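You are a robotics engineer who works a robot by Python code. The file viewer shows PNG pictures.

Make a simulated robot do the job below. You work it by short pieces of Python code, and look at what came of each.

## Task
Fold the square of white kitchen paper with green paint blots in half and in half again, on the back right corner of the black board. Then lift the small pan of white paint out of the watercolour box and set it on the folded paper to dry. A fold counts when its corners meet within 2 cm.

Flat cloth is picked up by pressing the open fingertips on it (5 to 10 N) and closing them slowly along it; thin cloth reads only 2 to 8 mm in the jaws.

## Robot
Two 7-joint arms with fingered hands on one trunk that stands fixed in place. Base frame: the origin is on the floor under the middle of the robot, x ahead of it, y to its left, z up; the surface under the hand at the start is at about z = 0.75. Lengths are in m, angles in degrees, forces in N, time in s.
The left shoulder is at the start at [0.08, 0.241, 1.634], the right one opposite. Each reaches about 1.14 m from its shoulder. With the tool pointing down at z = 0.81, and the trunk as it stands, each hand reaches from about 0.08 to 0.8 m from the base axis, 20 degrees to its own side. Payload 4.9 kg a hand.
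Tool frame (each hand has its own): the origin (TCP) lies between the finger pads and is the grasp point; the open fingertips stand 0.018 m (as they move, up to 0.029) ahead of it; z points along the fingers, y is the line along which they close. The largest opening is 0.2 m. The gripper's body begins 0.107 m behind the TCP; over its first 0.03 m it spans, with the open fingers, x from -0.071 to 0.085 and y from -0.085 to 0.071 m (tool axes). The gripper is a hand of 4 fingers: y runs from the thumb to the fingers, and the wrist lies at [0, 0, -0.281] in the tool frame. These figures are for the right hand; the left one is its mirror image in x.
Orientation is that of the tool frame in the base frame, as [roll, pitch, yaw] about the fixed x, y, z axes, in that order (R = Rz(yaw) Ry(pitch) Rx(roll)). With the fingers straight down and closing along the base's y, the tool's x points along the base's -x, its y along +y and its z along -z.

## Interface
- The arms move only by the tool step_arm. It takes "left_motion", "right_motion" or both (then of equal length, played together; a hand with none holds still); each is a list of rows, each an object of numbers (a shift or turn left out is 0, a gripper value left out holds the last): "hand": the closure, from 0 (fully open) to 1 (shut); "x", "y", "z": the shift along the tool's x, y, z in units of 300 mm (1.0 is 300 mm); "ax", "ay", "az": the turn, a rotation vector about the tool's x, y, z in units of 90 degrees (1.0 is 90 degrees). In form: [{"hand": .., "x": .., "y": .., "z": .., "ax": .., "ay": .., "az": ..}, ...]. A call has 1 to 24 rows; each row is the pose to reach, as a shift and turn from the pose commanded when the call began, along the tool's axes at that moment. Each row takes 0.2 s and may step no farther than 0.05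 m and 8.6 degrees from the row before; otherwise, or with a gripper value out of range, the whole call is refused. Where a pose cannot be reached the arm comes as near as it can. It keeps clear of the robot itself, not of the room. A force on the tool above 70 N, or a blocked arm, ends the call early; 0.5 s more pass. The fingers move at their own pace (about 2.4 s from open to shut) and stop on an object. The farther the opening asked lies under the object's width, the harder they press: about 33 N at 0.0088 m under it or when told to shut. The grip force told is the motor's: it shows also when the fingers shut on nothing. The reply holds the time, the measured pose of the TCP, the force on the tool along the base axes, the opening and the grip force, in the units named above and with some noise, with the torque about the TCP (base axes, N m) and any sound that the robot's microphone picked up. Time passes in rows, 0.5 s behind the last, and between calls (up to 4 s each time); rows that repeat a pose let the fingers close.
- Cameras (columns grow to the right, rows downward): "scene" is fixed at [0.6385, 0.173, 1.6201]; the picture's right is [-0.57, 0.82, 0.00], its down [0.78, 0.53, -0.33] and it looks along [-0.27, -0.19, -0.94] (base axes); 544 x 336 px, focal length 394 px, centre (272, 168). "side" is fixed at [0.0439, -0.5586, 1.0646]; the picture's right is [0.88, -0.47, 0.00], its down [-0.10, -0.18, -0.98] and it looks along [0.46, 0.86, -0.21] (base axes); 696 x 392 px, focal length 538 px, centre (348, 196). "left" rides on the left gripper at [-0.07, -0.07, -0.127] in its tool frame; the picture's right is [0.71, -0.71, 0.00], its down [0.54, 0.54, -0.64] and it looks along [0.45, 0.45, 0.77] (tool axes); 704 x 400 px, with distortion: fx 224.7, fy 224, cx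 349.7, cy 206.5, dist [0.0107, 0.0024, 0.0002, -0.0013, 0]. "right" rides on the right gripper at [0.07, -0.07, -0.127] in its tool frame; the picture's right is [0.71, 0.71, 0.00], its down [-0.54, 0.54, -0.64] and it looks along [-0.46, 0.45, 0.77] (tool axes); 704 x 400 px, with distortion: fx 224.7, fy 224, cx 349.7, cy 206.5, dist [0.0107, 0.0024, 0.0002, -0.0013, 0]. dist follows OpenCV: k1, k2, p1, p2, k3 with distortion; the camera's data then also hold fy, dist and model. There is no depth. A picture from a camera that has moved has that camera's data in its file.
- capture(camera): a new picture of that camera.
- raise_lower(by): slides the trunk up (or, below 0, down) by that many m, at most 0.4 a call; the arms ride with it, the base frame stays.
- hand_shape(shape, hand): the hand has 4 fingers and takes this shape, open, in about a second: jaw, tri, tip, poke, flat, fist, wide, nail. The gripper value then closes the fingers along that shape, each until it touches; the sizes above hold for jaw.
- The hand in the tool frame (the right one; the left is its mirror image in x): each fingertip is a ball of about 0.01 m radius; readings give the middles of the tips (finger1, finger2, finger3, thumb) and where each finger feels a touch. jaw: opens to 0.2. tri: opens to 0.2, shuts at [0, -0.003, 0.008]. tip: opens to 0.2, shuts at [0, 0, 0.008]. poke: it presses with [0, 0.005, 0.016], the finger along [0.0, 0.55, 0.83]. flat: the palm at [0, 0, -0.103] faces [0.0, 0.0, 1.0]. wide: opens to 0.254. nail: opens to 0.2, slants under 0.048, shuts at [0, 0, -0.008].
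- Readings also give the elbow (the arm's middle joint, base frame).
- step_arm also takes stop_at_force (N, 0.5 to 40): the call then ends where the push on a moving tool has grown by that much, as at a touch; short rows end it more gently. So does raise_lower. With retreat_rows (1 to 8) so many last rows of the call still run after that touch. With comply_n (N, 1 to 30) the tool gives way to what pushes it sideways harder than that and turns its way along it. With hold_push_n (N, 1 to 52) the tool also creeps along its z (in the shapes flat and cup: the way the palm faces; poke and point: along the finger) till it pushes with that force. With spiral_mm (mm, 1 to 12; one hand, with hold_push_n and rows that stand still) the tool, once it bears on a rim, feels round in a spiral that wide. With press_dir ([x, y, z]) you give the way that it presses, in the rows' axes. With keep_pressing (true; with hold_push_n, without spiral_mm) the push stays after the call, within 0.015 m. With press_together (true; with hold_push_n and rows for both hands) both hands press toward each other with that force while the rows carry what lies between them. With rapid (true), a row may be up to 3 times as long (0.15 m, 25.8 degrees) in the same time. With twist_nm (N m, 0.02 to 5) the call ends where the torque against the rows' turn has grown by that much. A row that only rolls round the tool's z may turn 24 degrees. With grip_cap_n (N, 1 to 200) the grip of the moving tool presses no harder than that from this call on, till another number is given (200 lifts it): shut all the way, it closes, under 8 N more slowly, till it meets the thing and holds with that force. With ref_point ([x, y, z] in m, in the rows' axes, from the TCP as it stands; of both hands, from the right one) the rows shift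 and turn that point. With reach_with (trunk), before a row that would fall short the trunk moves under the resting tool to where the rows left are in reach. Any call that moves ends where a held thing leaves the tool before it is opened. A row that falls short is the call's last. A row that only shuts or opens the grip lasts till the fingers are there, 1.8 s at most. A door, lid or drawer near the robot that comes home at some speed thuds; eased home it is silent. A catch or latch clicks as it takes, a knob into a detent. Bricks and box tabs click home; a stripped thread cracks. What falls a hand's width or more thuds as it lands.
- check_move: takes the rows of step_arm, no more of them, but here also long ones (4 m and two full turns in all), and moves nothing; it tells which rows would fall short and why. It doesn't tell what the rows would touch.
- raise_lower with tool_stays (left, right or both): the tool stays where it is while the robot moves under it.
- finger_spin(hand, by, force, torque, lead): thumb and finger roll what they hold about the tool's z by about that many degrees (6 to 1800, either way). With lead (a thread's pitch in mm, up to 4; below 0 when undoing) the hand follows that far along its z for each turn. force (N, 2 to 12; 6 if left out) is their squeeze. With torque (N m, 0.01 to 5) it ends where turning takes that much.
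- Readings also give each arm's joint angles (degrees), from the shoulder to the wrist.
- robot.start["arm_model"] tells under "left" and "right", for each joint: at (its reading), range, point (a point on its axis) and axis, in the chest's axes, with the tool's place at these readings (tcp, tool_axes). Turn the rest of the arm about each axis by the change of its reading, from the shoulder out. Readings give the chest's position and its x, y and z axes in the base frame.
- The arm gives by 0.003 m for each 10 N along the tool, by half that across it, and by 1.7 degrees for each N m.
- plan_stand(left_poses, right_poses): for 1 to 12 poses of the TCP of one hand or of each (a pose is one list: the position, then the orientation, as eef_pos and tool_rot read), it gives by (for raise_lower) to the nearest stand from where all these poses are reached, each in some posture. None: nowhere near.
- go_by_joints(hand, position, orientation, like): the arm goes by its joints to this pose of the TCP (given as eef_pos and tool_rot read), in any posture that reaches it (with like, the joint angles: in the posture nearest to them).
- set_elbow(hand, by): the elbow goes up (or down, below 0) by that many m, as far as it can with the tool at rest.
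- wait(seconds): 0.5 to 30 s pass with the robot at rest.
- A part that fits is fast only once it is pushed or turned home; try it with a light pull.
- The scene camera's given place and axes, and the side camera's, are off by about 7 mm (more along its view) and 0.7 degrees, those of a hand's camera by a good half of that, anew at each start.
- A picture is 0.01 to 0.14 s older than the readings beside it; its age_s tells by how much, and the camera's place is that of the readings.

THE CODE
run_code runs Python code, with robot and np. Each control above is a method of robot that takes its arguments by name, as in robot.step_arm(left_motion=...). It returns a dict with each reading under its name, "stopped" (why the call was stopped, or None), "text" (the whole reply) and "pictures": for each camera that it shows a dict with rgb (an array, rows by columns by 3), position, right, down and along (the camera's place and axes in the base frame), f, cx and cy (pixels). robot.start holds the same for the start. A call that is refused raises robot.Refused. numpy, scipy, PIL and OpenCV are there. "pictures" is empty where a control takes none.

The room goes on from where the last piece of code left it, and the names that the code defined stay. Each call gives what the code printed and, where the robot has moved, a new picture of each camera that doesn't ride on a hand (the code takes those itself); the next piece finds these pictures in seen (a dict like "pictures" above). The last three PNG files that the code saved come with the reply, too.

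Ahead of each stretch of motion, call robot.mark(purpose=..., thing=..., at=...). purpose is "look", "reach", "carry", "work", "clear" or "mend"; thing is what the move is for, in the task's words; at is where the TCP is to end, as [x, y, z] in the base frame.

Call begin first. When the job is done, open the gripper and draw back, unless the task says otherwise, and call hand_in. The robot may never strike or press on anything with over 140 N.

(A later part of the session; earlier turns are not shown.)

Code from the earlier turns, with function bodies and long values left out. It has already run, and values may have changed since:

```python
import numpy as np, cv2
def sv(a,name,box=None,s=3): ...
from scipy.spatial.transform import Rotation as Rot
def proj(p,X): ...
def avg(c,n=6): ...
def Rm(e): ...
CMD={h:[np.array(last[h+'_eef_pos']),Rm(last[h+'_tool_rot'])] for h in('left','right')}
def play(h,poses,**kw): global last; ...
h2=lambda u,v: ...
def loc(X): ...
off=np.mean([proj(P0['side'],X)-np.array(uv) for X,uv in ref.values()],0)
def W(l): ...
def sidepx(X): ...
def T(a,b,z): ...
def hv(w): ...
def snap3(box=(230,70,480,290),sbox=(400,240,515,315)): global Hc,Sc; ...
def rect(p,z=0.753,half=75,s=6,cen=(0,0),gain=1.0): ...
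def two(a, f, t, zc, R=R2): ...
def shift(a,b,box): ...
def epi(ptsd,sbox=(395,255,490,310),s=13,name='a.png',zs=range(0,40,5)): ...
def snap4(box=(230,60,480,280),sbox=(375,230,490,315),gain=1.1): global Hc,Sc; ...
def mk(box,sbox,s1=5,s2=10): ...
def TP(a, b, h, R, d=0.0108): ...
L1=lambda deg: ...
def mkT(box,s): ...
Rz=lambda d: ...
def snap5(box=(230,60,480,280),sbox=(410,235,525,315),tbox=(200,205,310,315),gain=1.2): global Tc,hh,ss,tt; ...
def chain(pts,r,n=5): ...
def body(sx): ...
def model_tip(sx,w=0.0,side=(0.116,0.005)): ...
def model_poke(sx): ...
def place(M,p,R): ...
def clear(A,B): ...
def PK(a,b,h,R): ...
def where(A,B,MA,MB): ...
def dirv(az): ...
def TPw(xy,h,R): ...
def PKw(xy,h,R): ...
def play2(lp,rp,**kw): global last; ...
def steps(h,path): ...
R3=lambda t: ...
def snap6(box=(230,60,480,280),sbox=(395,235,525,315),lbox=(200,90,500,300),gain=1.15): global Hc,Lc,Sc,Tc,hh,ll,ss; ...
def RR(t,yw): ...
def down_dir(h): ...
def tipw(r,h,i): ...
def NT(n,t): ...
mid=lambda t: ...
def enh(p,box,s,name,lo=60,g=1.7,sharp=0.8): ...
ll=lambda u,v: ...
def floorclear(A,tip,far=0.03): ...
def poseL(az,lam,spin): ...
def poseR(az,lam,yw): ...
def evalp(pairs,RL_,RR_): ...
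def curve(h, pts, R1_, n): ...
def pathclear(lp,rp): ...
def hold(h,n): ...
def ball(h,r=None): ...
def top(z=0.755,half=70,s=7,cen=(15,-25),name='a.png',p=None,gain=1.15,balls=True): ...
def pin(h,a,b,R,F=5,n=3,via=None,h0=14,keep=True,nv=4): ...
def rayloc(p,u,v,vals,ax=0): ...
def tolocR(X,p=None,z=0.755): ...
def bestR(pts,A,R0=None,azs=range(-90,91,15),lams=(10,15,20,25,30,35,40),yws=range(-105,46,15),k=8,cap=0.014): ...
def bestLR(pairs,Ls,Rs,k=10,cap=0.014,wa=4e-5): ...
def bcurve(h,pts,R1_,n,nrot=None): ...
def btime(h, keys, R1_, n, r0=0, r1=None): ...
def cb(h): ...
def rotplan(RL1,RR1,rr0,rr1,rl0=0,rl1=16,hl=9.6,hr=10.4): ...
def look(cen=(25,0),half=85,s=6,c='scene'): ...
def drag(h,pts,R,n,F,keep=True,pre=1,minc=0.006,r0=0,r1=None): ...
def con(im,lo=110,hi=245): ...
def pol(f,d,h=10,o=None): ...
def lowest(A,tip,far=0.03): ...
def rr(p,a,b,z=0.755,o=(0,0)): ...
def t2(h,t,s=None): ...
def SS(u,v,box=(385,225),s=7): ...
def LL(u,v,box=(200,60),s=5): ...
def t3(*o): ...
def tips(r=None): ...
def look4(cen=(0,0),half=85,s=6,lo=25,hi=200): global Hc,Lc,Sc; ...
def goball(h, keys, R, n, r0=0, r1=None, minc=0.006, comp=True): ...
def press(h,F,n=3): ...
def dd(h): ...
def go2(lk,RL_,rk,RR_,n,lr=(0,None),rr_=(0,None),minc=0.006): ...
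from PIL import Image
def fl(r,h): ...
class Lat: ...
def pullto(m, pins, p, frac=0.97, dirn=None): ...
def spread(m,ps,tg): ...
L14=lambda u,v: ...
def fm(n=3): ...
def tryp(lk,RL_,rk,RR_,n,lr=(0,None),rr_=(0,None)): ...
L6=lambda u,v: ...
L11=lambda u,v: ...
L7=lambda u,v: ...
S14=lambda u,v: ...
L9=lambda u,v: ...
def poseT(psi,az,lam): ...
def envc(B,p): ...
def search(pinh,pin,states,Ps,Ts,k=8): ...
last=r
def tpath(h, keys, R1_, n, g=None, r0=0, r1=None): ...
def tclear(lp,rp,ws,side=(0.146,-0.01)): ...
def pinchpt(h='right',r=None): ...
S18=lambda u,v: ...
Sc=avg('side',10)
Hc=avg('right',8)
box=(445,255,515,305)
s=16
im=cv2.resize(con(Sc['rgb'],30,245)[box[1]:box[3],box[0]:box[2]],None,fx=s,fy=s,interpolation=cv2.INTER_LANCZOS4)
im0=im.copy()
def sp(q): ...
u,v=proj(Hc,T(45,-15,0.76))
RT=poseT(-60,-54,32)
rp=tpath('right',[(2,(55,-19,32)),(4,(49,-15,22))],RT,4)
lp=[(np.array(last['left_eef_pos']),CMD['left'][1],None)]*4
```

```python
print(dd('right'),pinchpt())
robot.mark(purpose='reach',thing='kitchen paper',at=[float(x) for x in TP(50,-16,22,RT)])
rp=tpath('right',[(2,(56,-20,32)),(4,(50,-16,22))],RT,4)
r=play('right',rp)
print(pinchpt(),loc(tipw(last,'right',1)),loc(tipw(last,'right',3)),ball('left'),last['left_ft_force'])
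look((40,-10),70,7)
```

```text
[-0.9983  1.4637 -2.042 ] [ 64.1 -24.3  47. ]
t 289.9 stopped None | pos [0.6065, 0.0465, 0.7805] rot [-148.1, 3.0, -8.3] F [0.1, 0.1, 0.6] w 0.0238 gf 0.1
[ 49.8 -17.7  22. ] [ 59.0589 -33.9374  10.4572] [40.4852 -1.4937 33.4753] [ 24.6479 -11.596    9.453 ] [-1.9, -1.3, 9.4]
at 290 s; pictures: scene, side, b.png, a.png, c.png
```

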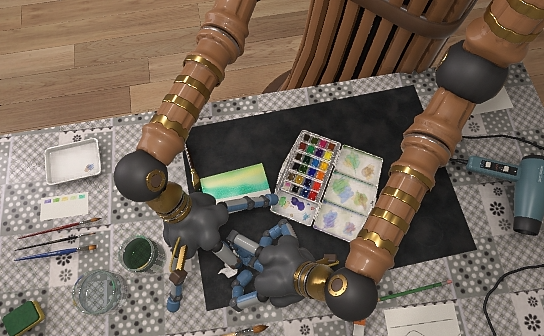

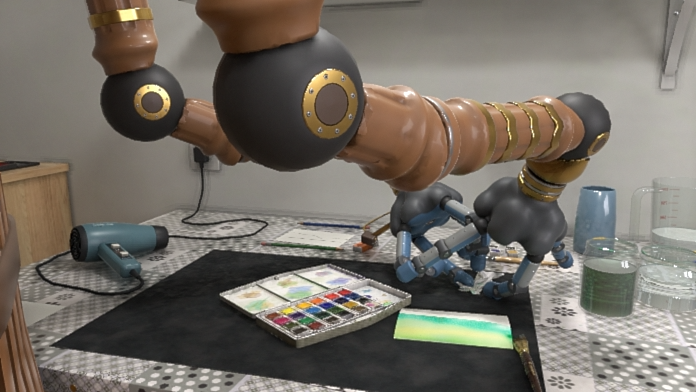

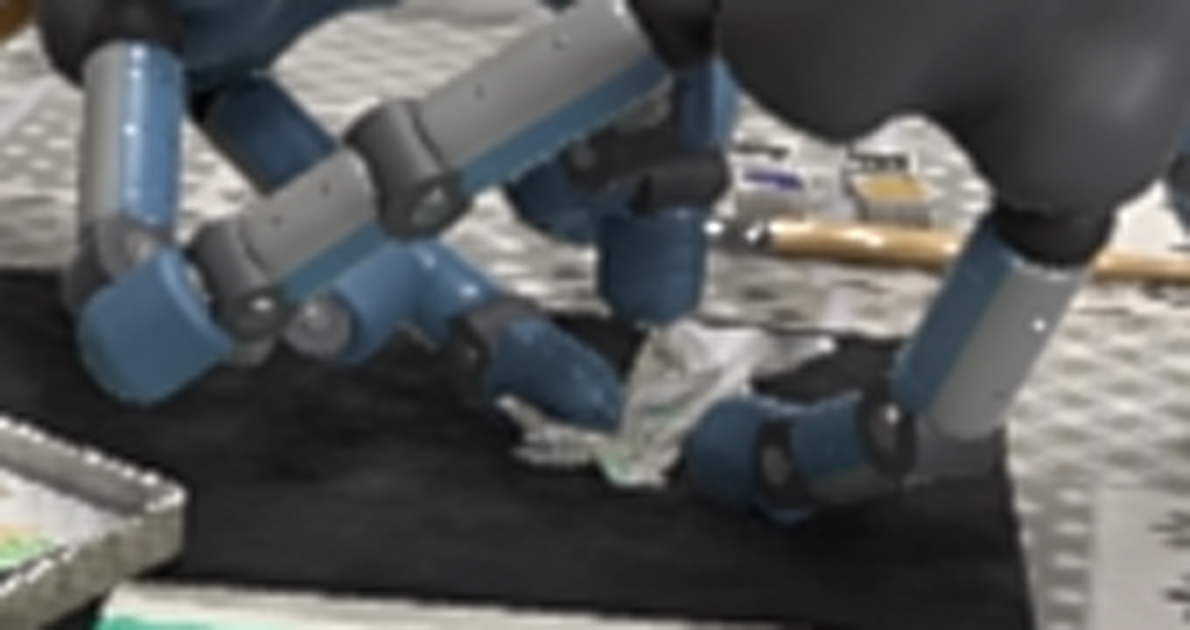

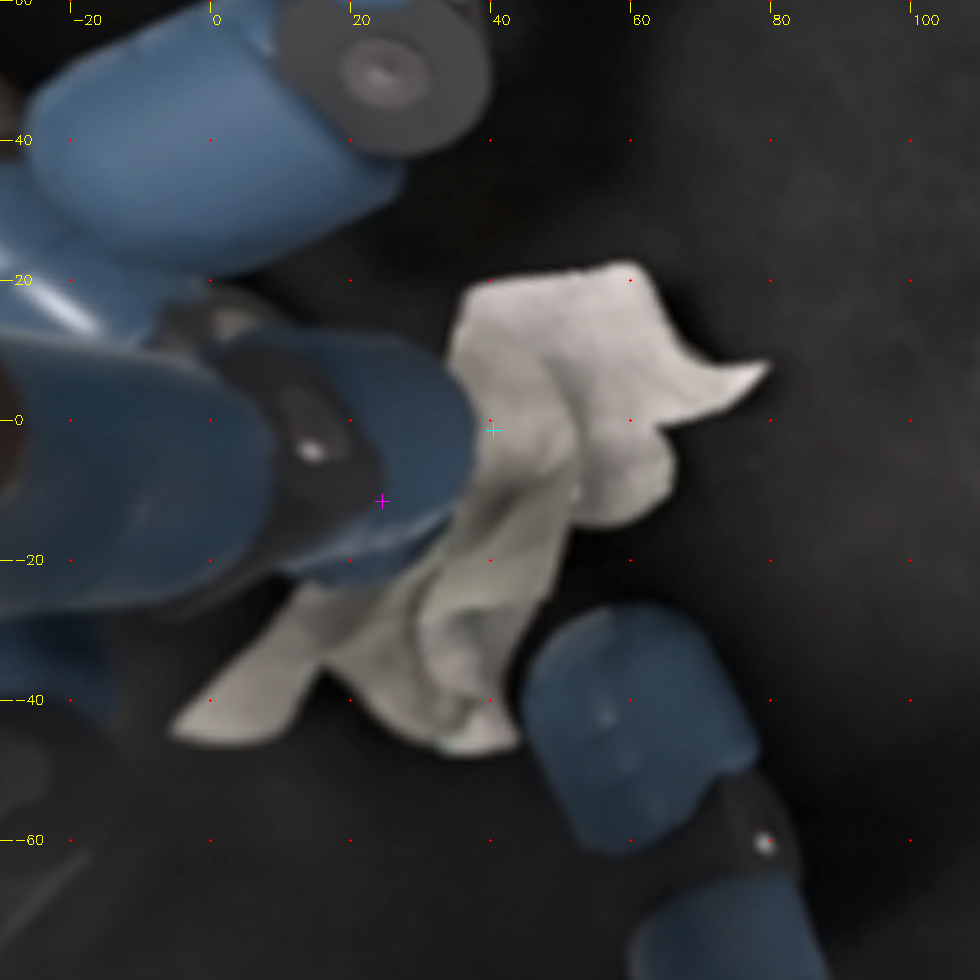

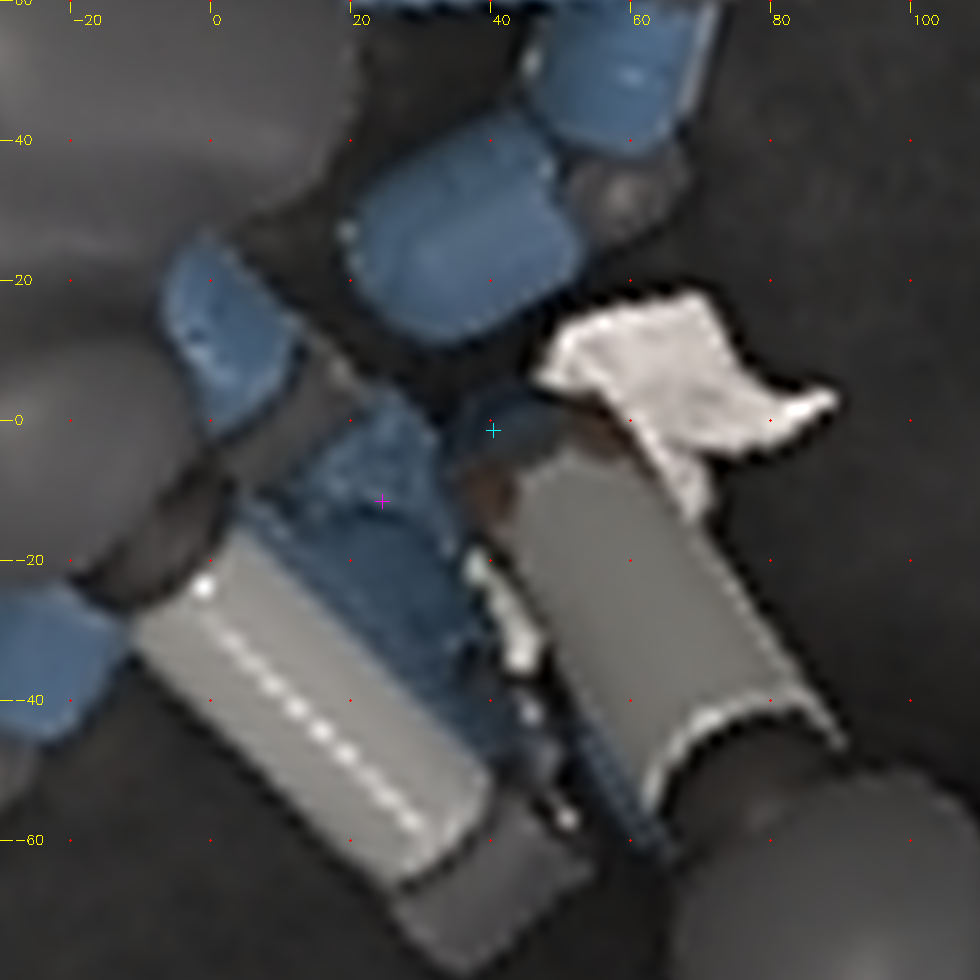

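```python
def zs(pts=[],box=(445,255,515,305),s=16,n=10):
    global Sc
    Sc=avg('side',n)
    im=cv2.resize(con(Sc['rgb'],30,245)[box[1]:box[3],box[0]:box[2]],None,fx=s,fy=s,interpolation=cv2.INTER_LANCZOS4)
    for q in pts:
        u,v=np.array(proj(Sc,W(q)))-off;c=(int((u-box[0]+0.5)*s),int((v-box[1]+0.5)*s))
        cv2.drawMarker(im,c,(255,0,0),cv2.MARKER_CROSS,8,1);cv2.putText(im,str(tuple(int(round(x)) for x in q)),(c[0]+4,c[1]-4),0,0.35,(255,255,0),1)
    Image.fromarray(im).save('b.png')
def atz(p,a,b,h):
    c=loc(np.array(p['position']));return np.round(c+(np.array([a,b,3.0])-c)*(c[2]-h)/(c[2]-3),1)
def zh(q,hw=42,s=12,lo=50,hi=210,name='a.png',n=8):
    global Hc
    Hc=avg('right',n);u,v=proj(Hc,W(q));sv(con(Hc['rgb'],lo,hi),name,(int(u-hw),int(v-hw),int(u+hw),int(v+hw)),s)
zs([atz(Hc,46,-26,h) for h in (10,14,18,22)]+[(59,-34,10.5),(40.5,-1.5,33.5)])
zh((45,-15,10),50,10)
```

```text
at 290 s; pictures: b.png, a.png
```

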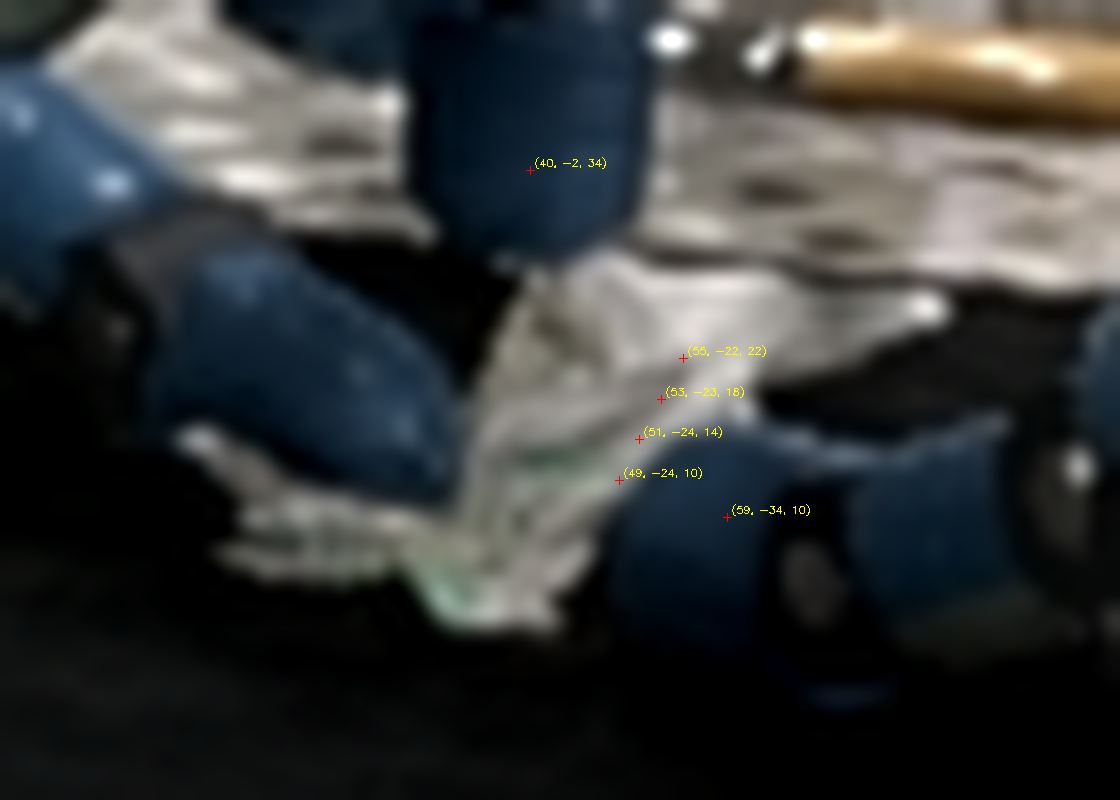

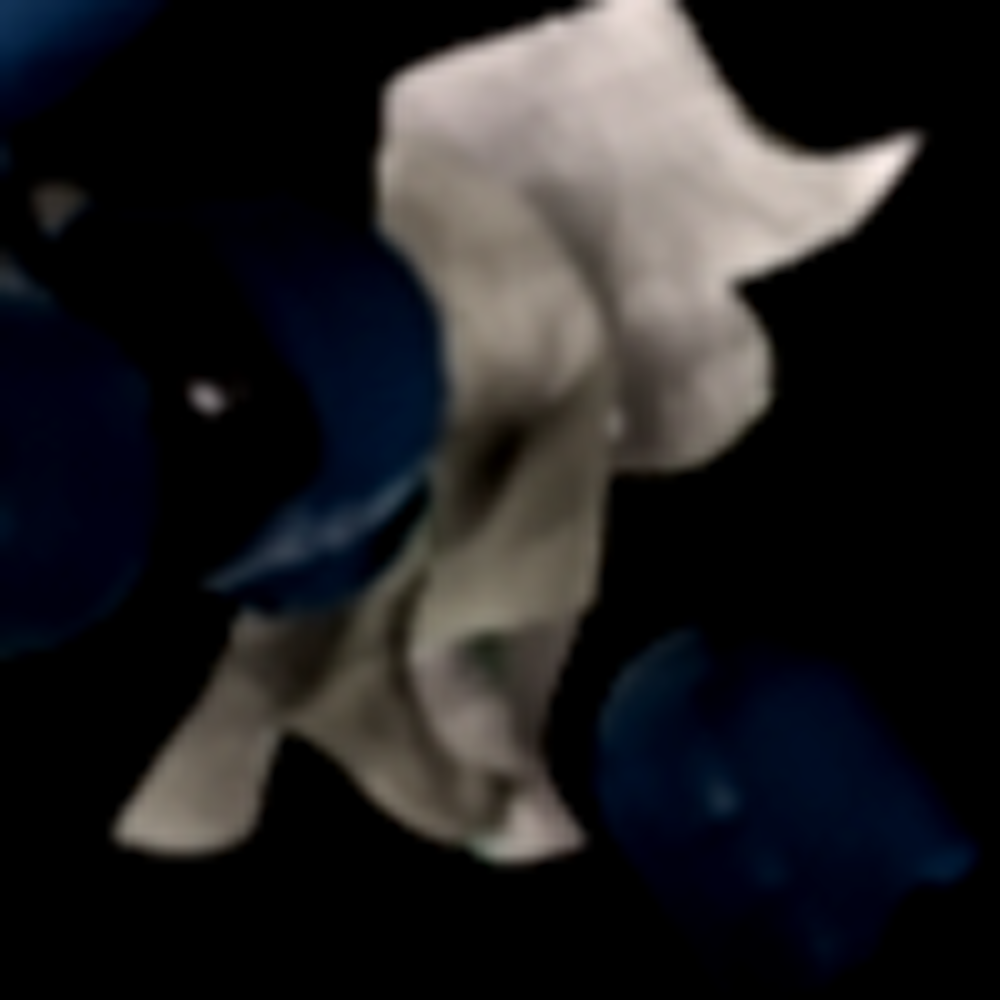

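```python
robot.mark(purpose='work',thing='kitchen paper',at=[float(x) for x in TP(80,6,26,RT)])
rp=tpath('right',[(1,(51,-16,22))],RT,1,g=1.0)
r=play('right',rp,grip_cap_n=6)
print(pinchpt(),loc(tipw(last,'right',1)),loc(tipw(last,'right',3)),ball('left'),last['left_ft_force'])
look((40,-10),70,7);zs()
```

```text
t 290.8 stopped None | pos [0.6071, 0.0432, 0.782] rot [-148.1, 3.0, -8.3] F [0.2, 0.1, -0.9] w 0.0063 gf 0.1
[ 52.6 -20.3  21.9] [ 58.4274 -30.6005  14.0309] [46.836  -9.9297 29.7015] [ 25.1802 -11.0148   9.7874] [-0.6, -1.8, 7.5]
at 291 s; pictures: scene, side, a.png, c.png, b.png
```

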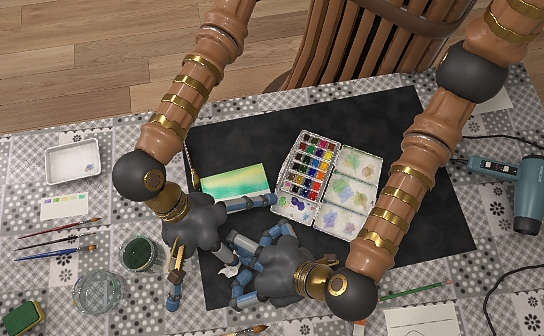

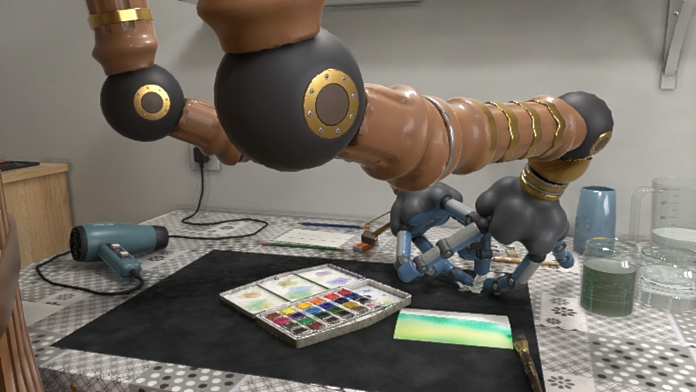

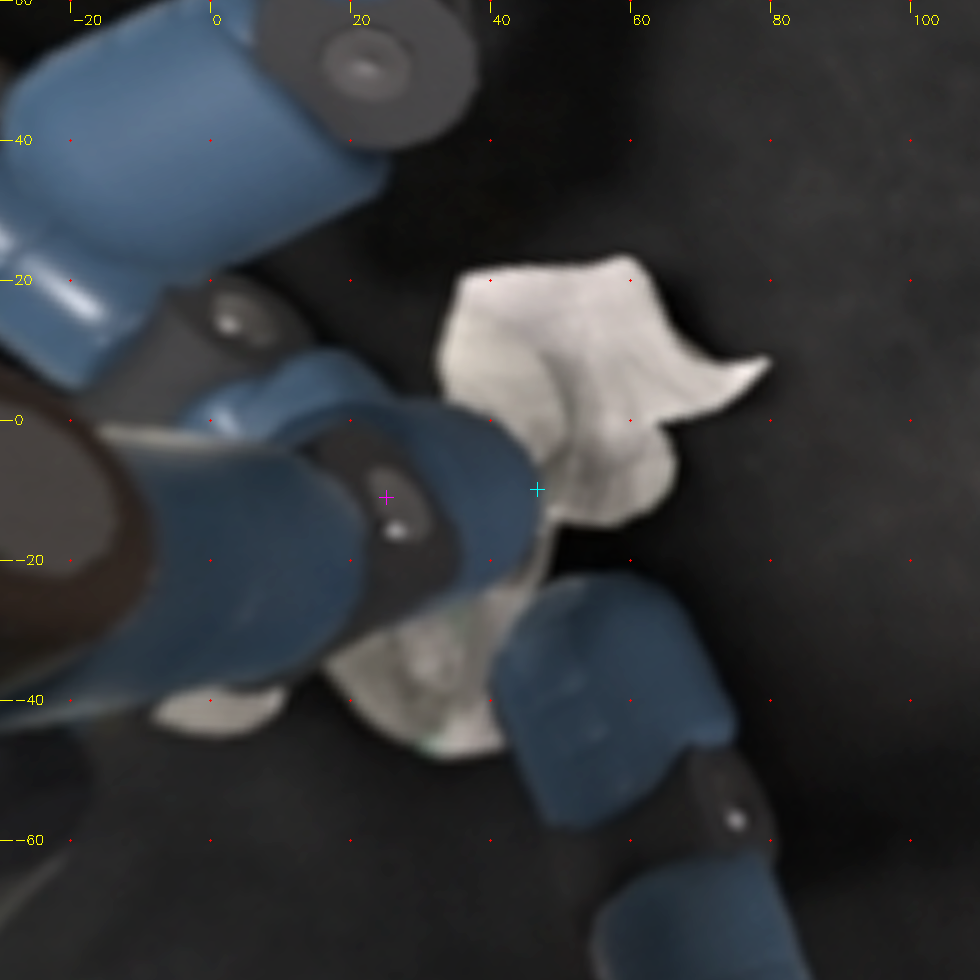

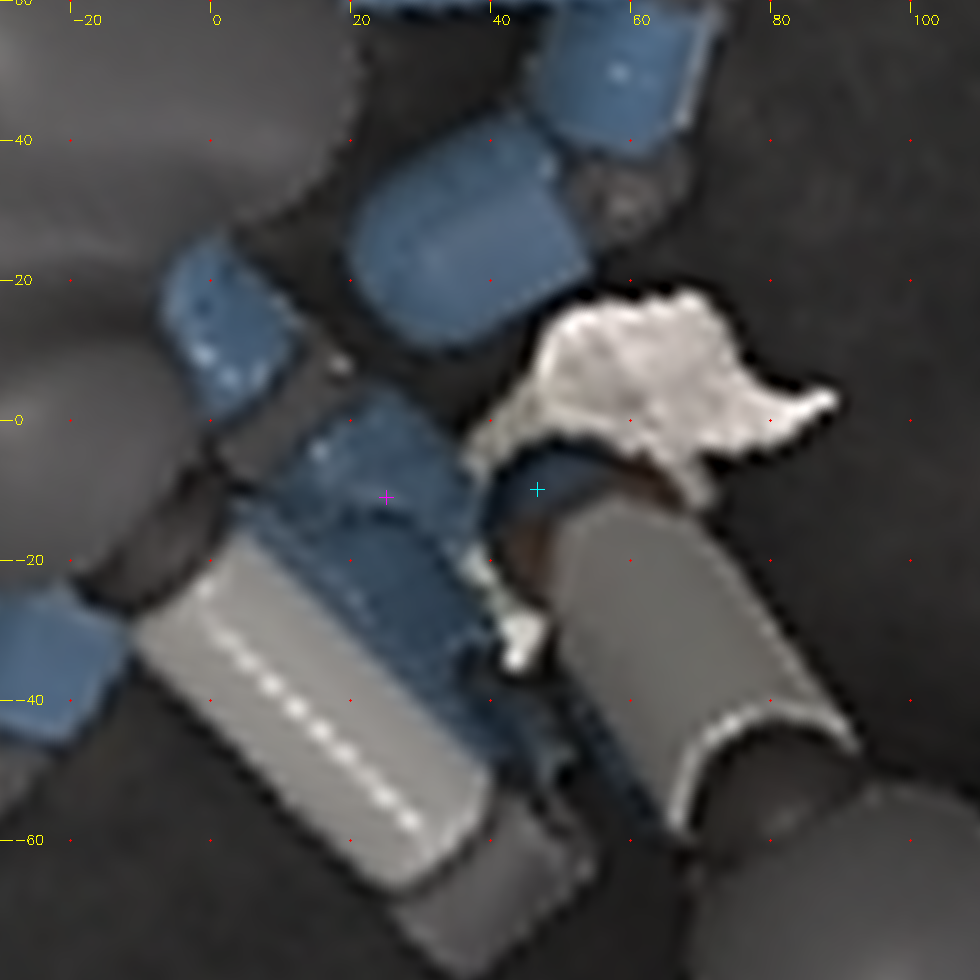

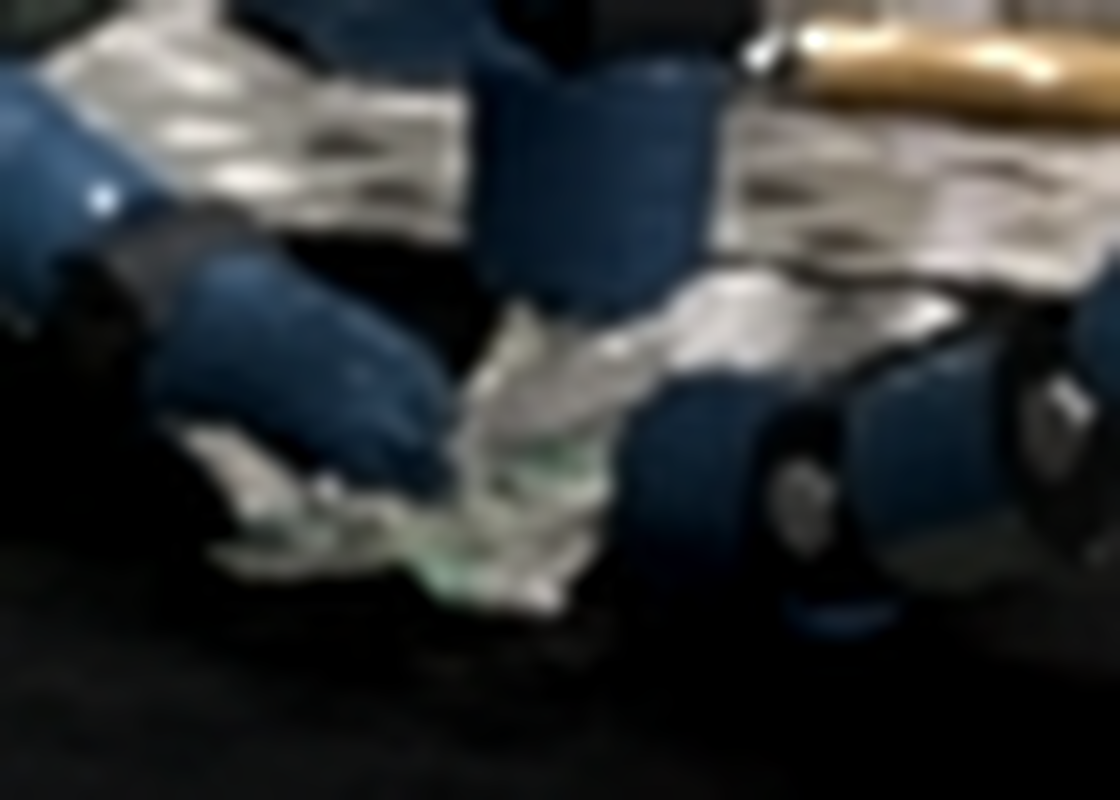

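```python
r=robot.capture(camera='side');print(r['text'][:1200])
look((40,-10),70,7);zs()
```

```text
taken
at 291 s; pictures: a.png, c.png, b.png
```

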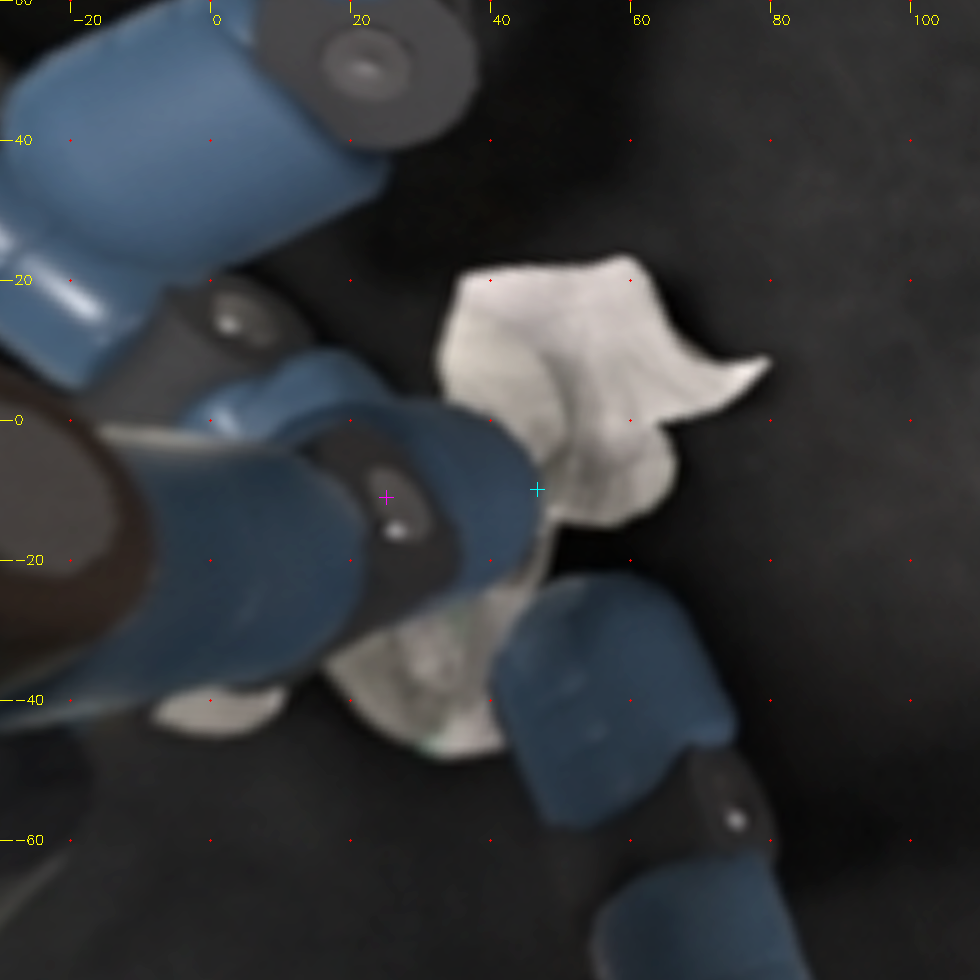

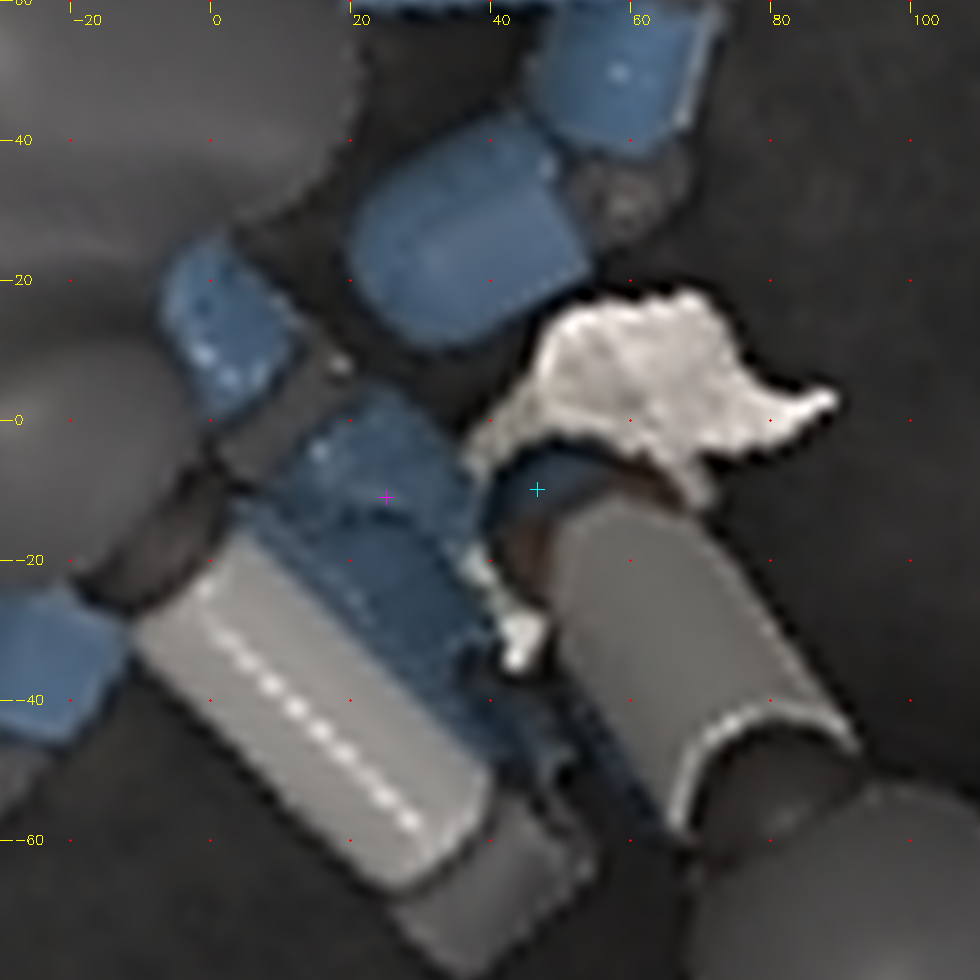

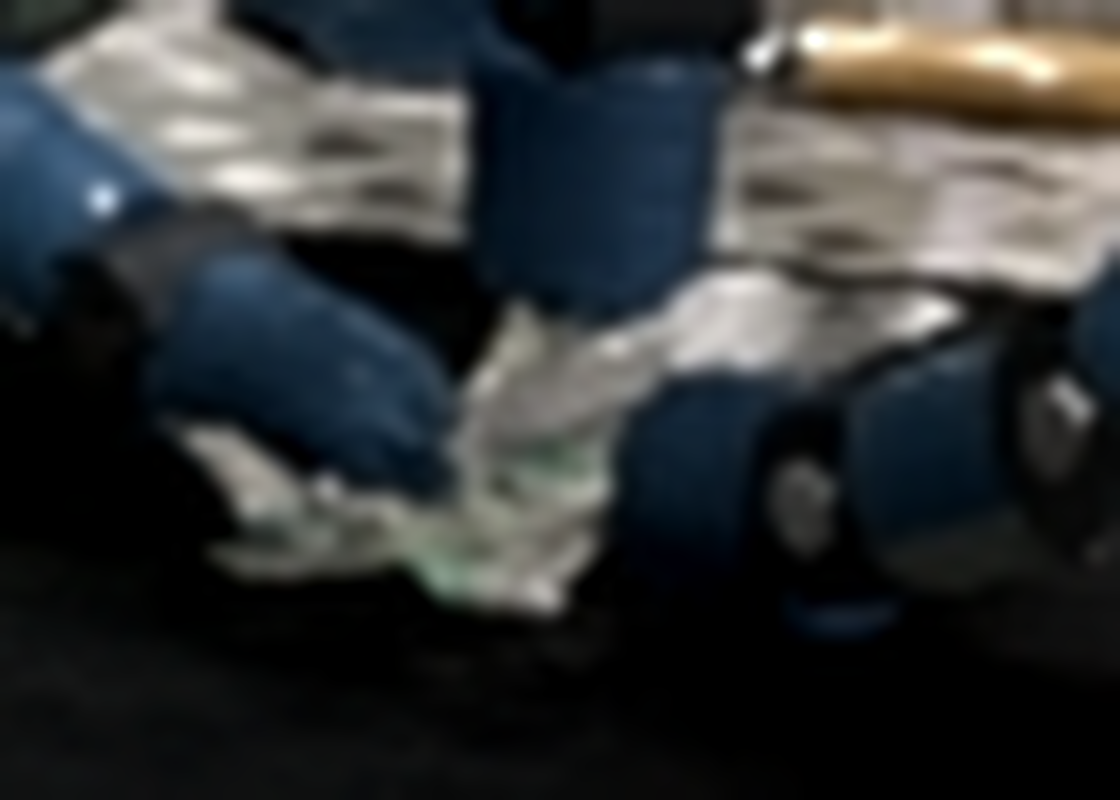

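```python
print(dd('right'))
p,R_=CMD['right'];p2=p+(W((-1.5,2.5,0.5))-W((0,0,0)))
r=play('right',[(p2,R_,1.0)]*3)
print(pinchpt(),loc(tipw(last,'right',1)),loc(tipw(last,'right',3)),ball('left'),last['left_ft_force'])
look((40,-10),70,7);zs()
```

```text
[ 1.3077  1.7615 -0.3323]
t 291.9 stopped None | pos [0.6086, 0.0453, 0.7839] rot [-148.1, 3.0, -8.3] F [0.9, 0.2, -0.5] w 0.0 gf 6.0
[ 52.1 -17.8  24.6] [ 55.8245 -24.3085  20.3578] [ 48.434  -11.3435  28.931 ] [ 24.9267 -10.7053   9.8874] [0.0, -0.5, 6.1]
at 292 s; pictures: scene, side, a.png, c.png, b.png
```

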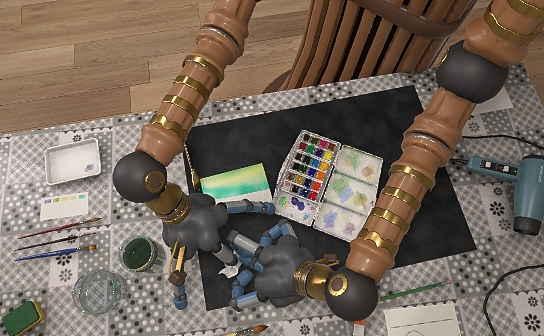

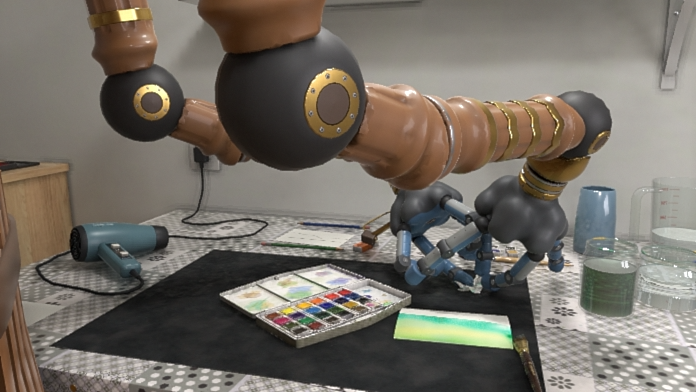

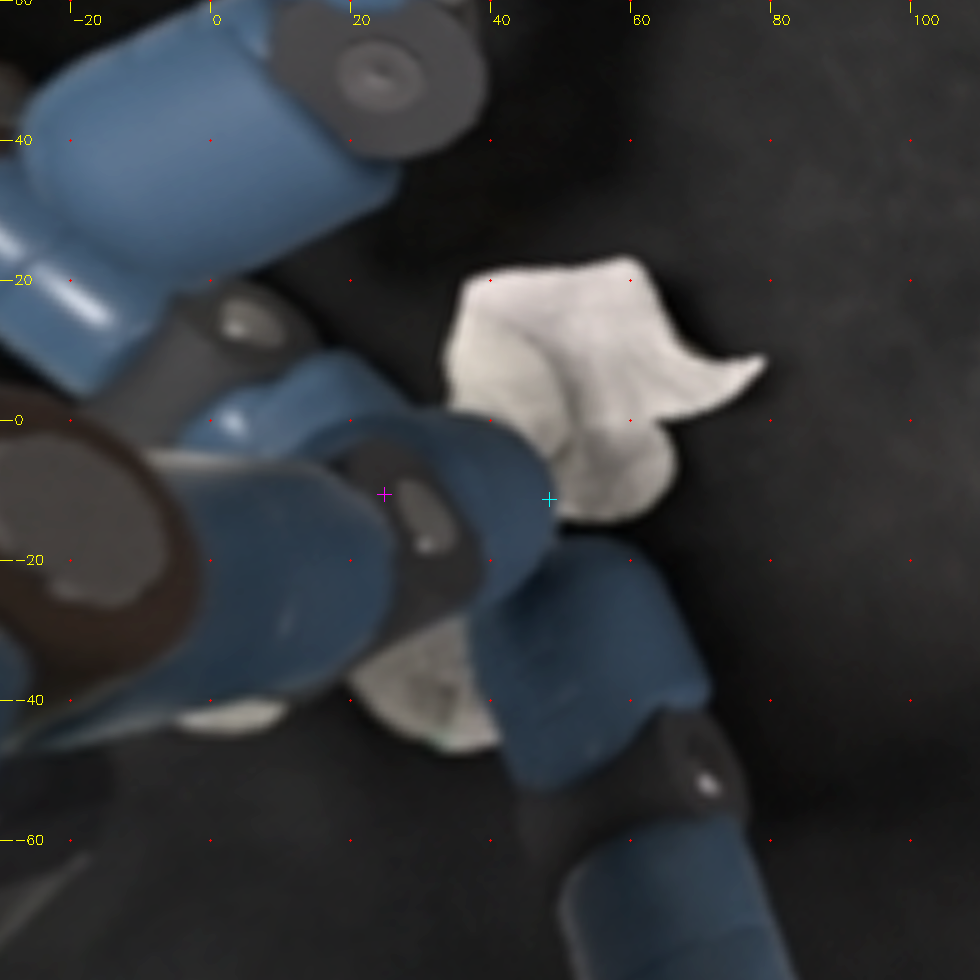

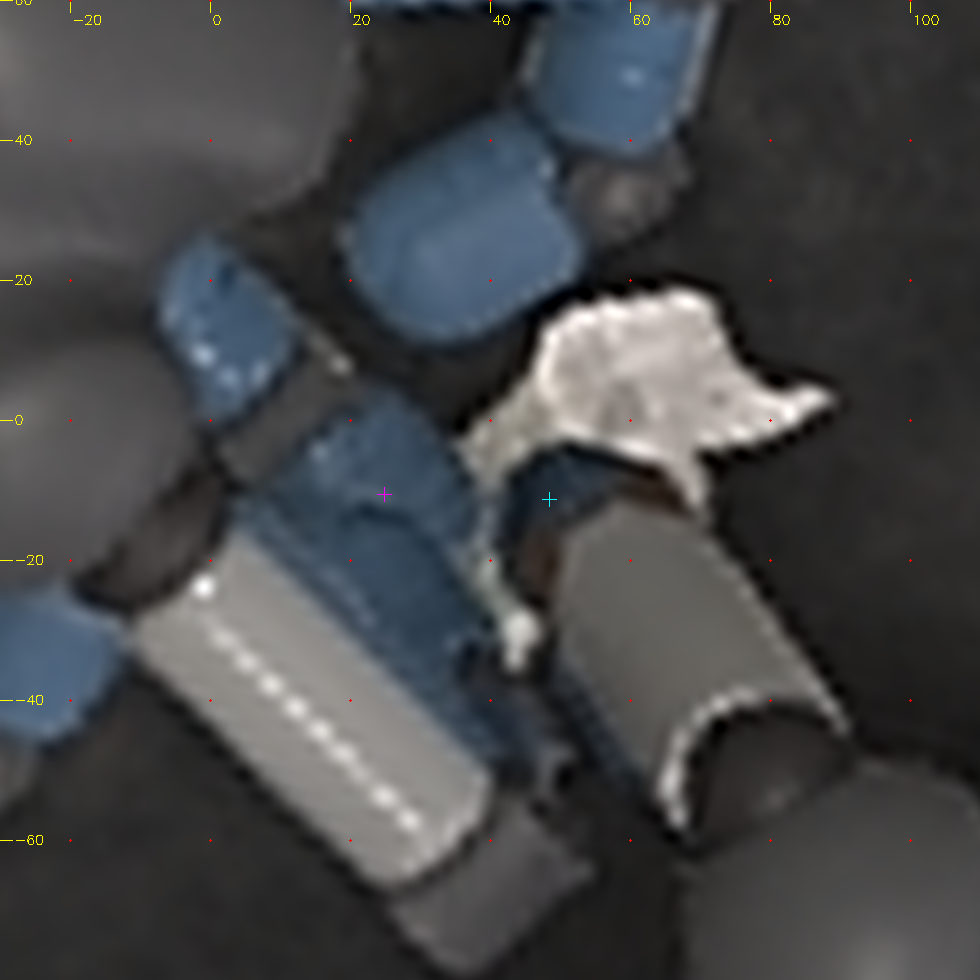

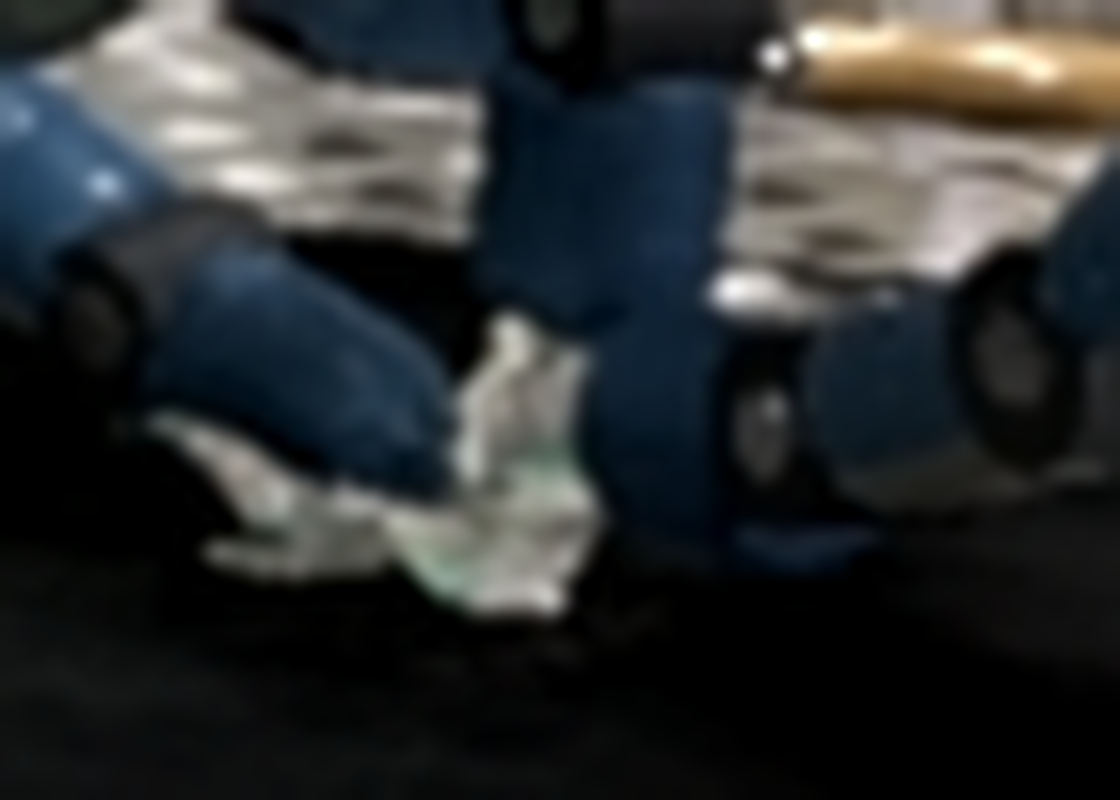

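```python
def rel(h,keys,n,R1_=None,g=None,r0=0,r1=None,cur=None):
    # path of the pinch point given as true places; shifts are taken from the measured pinch point
    from scipy.interpolate import PchipInterpolator as PI
    p0,R0=CMD[h];R1_=R0 if R1_ is None else R1_;r1=r1 or n
    c=np.array(cur if cur is not None else pinchpt(h),float)
    o=Rm(last[h+'_tool_rot']).T@(W(c)-np.array(last[h+'_eef_pos']))
    f=PI([0]+[k[0] for k in keys],np.array([W(c)]+[W(k[1]) for k in keys]))
    rv=Rot.from_matrix(R1_@R0.T).as_rotvec();out=[];ez=lambda t:0.7*t+0.3*(3*t*t-2*t**3)
    for i in range(1,n+1):
        R=Rot.from_rotvec(rv*ez(np.clip((i-r0)/(r1-r0),0,1))).as_matrix()@R0
        gg=g(i) if callable(g) else g
        out.append((p0+R0@o+(f(min(i,keys[-1][0]))-W(c))-R@o,R,gg))
    return out
rp=rel('right',[(2,(59,-15,28)),(5,(69,-9,31))],5)
r=play('right',rp)
print(pinchpt(),ball('left'),last['left_ft_force'])
look((40,-10),70,7);zs(box=(445,250,525,305),s=14)
```

```text
t 293.4 stopped None | pos [0.6266, 0.0411, 0.7901] rot [-148.1, 3.0, -8.3] F [0.0, -0.1, -0.1] w 0.0 gf 5.4
[68.7 -9.7 30.8] [ 24.1689 -12.5555  10.5454] [0.0, 1.2, 6.7]
at 293 s; pictures: scene, side, a.png, c.png, b.png
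```

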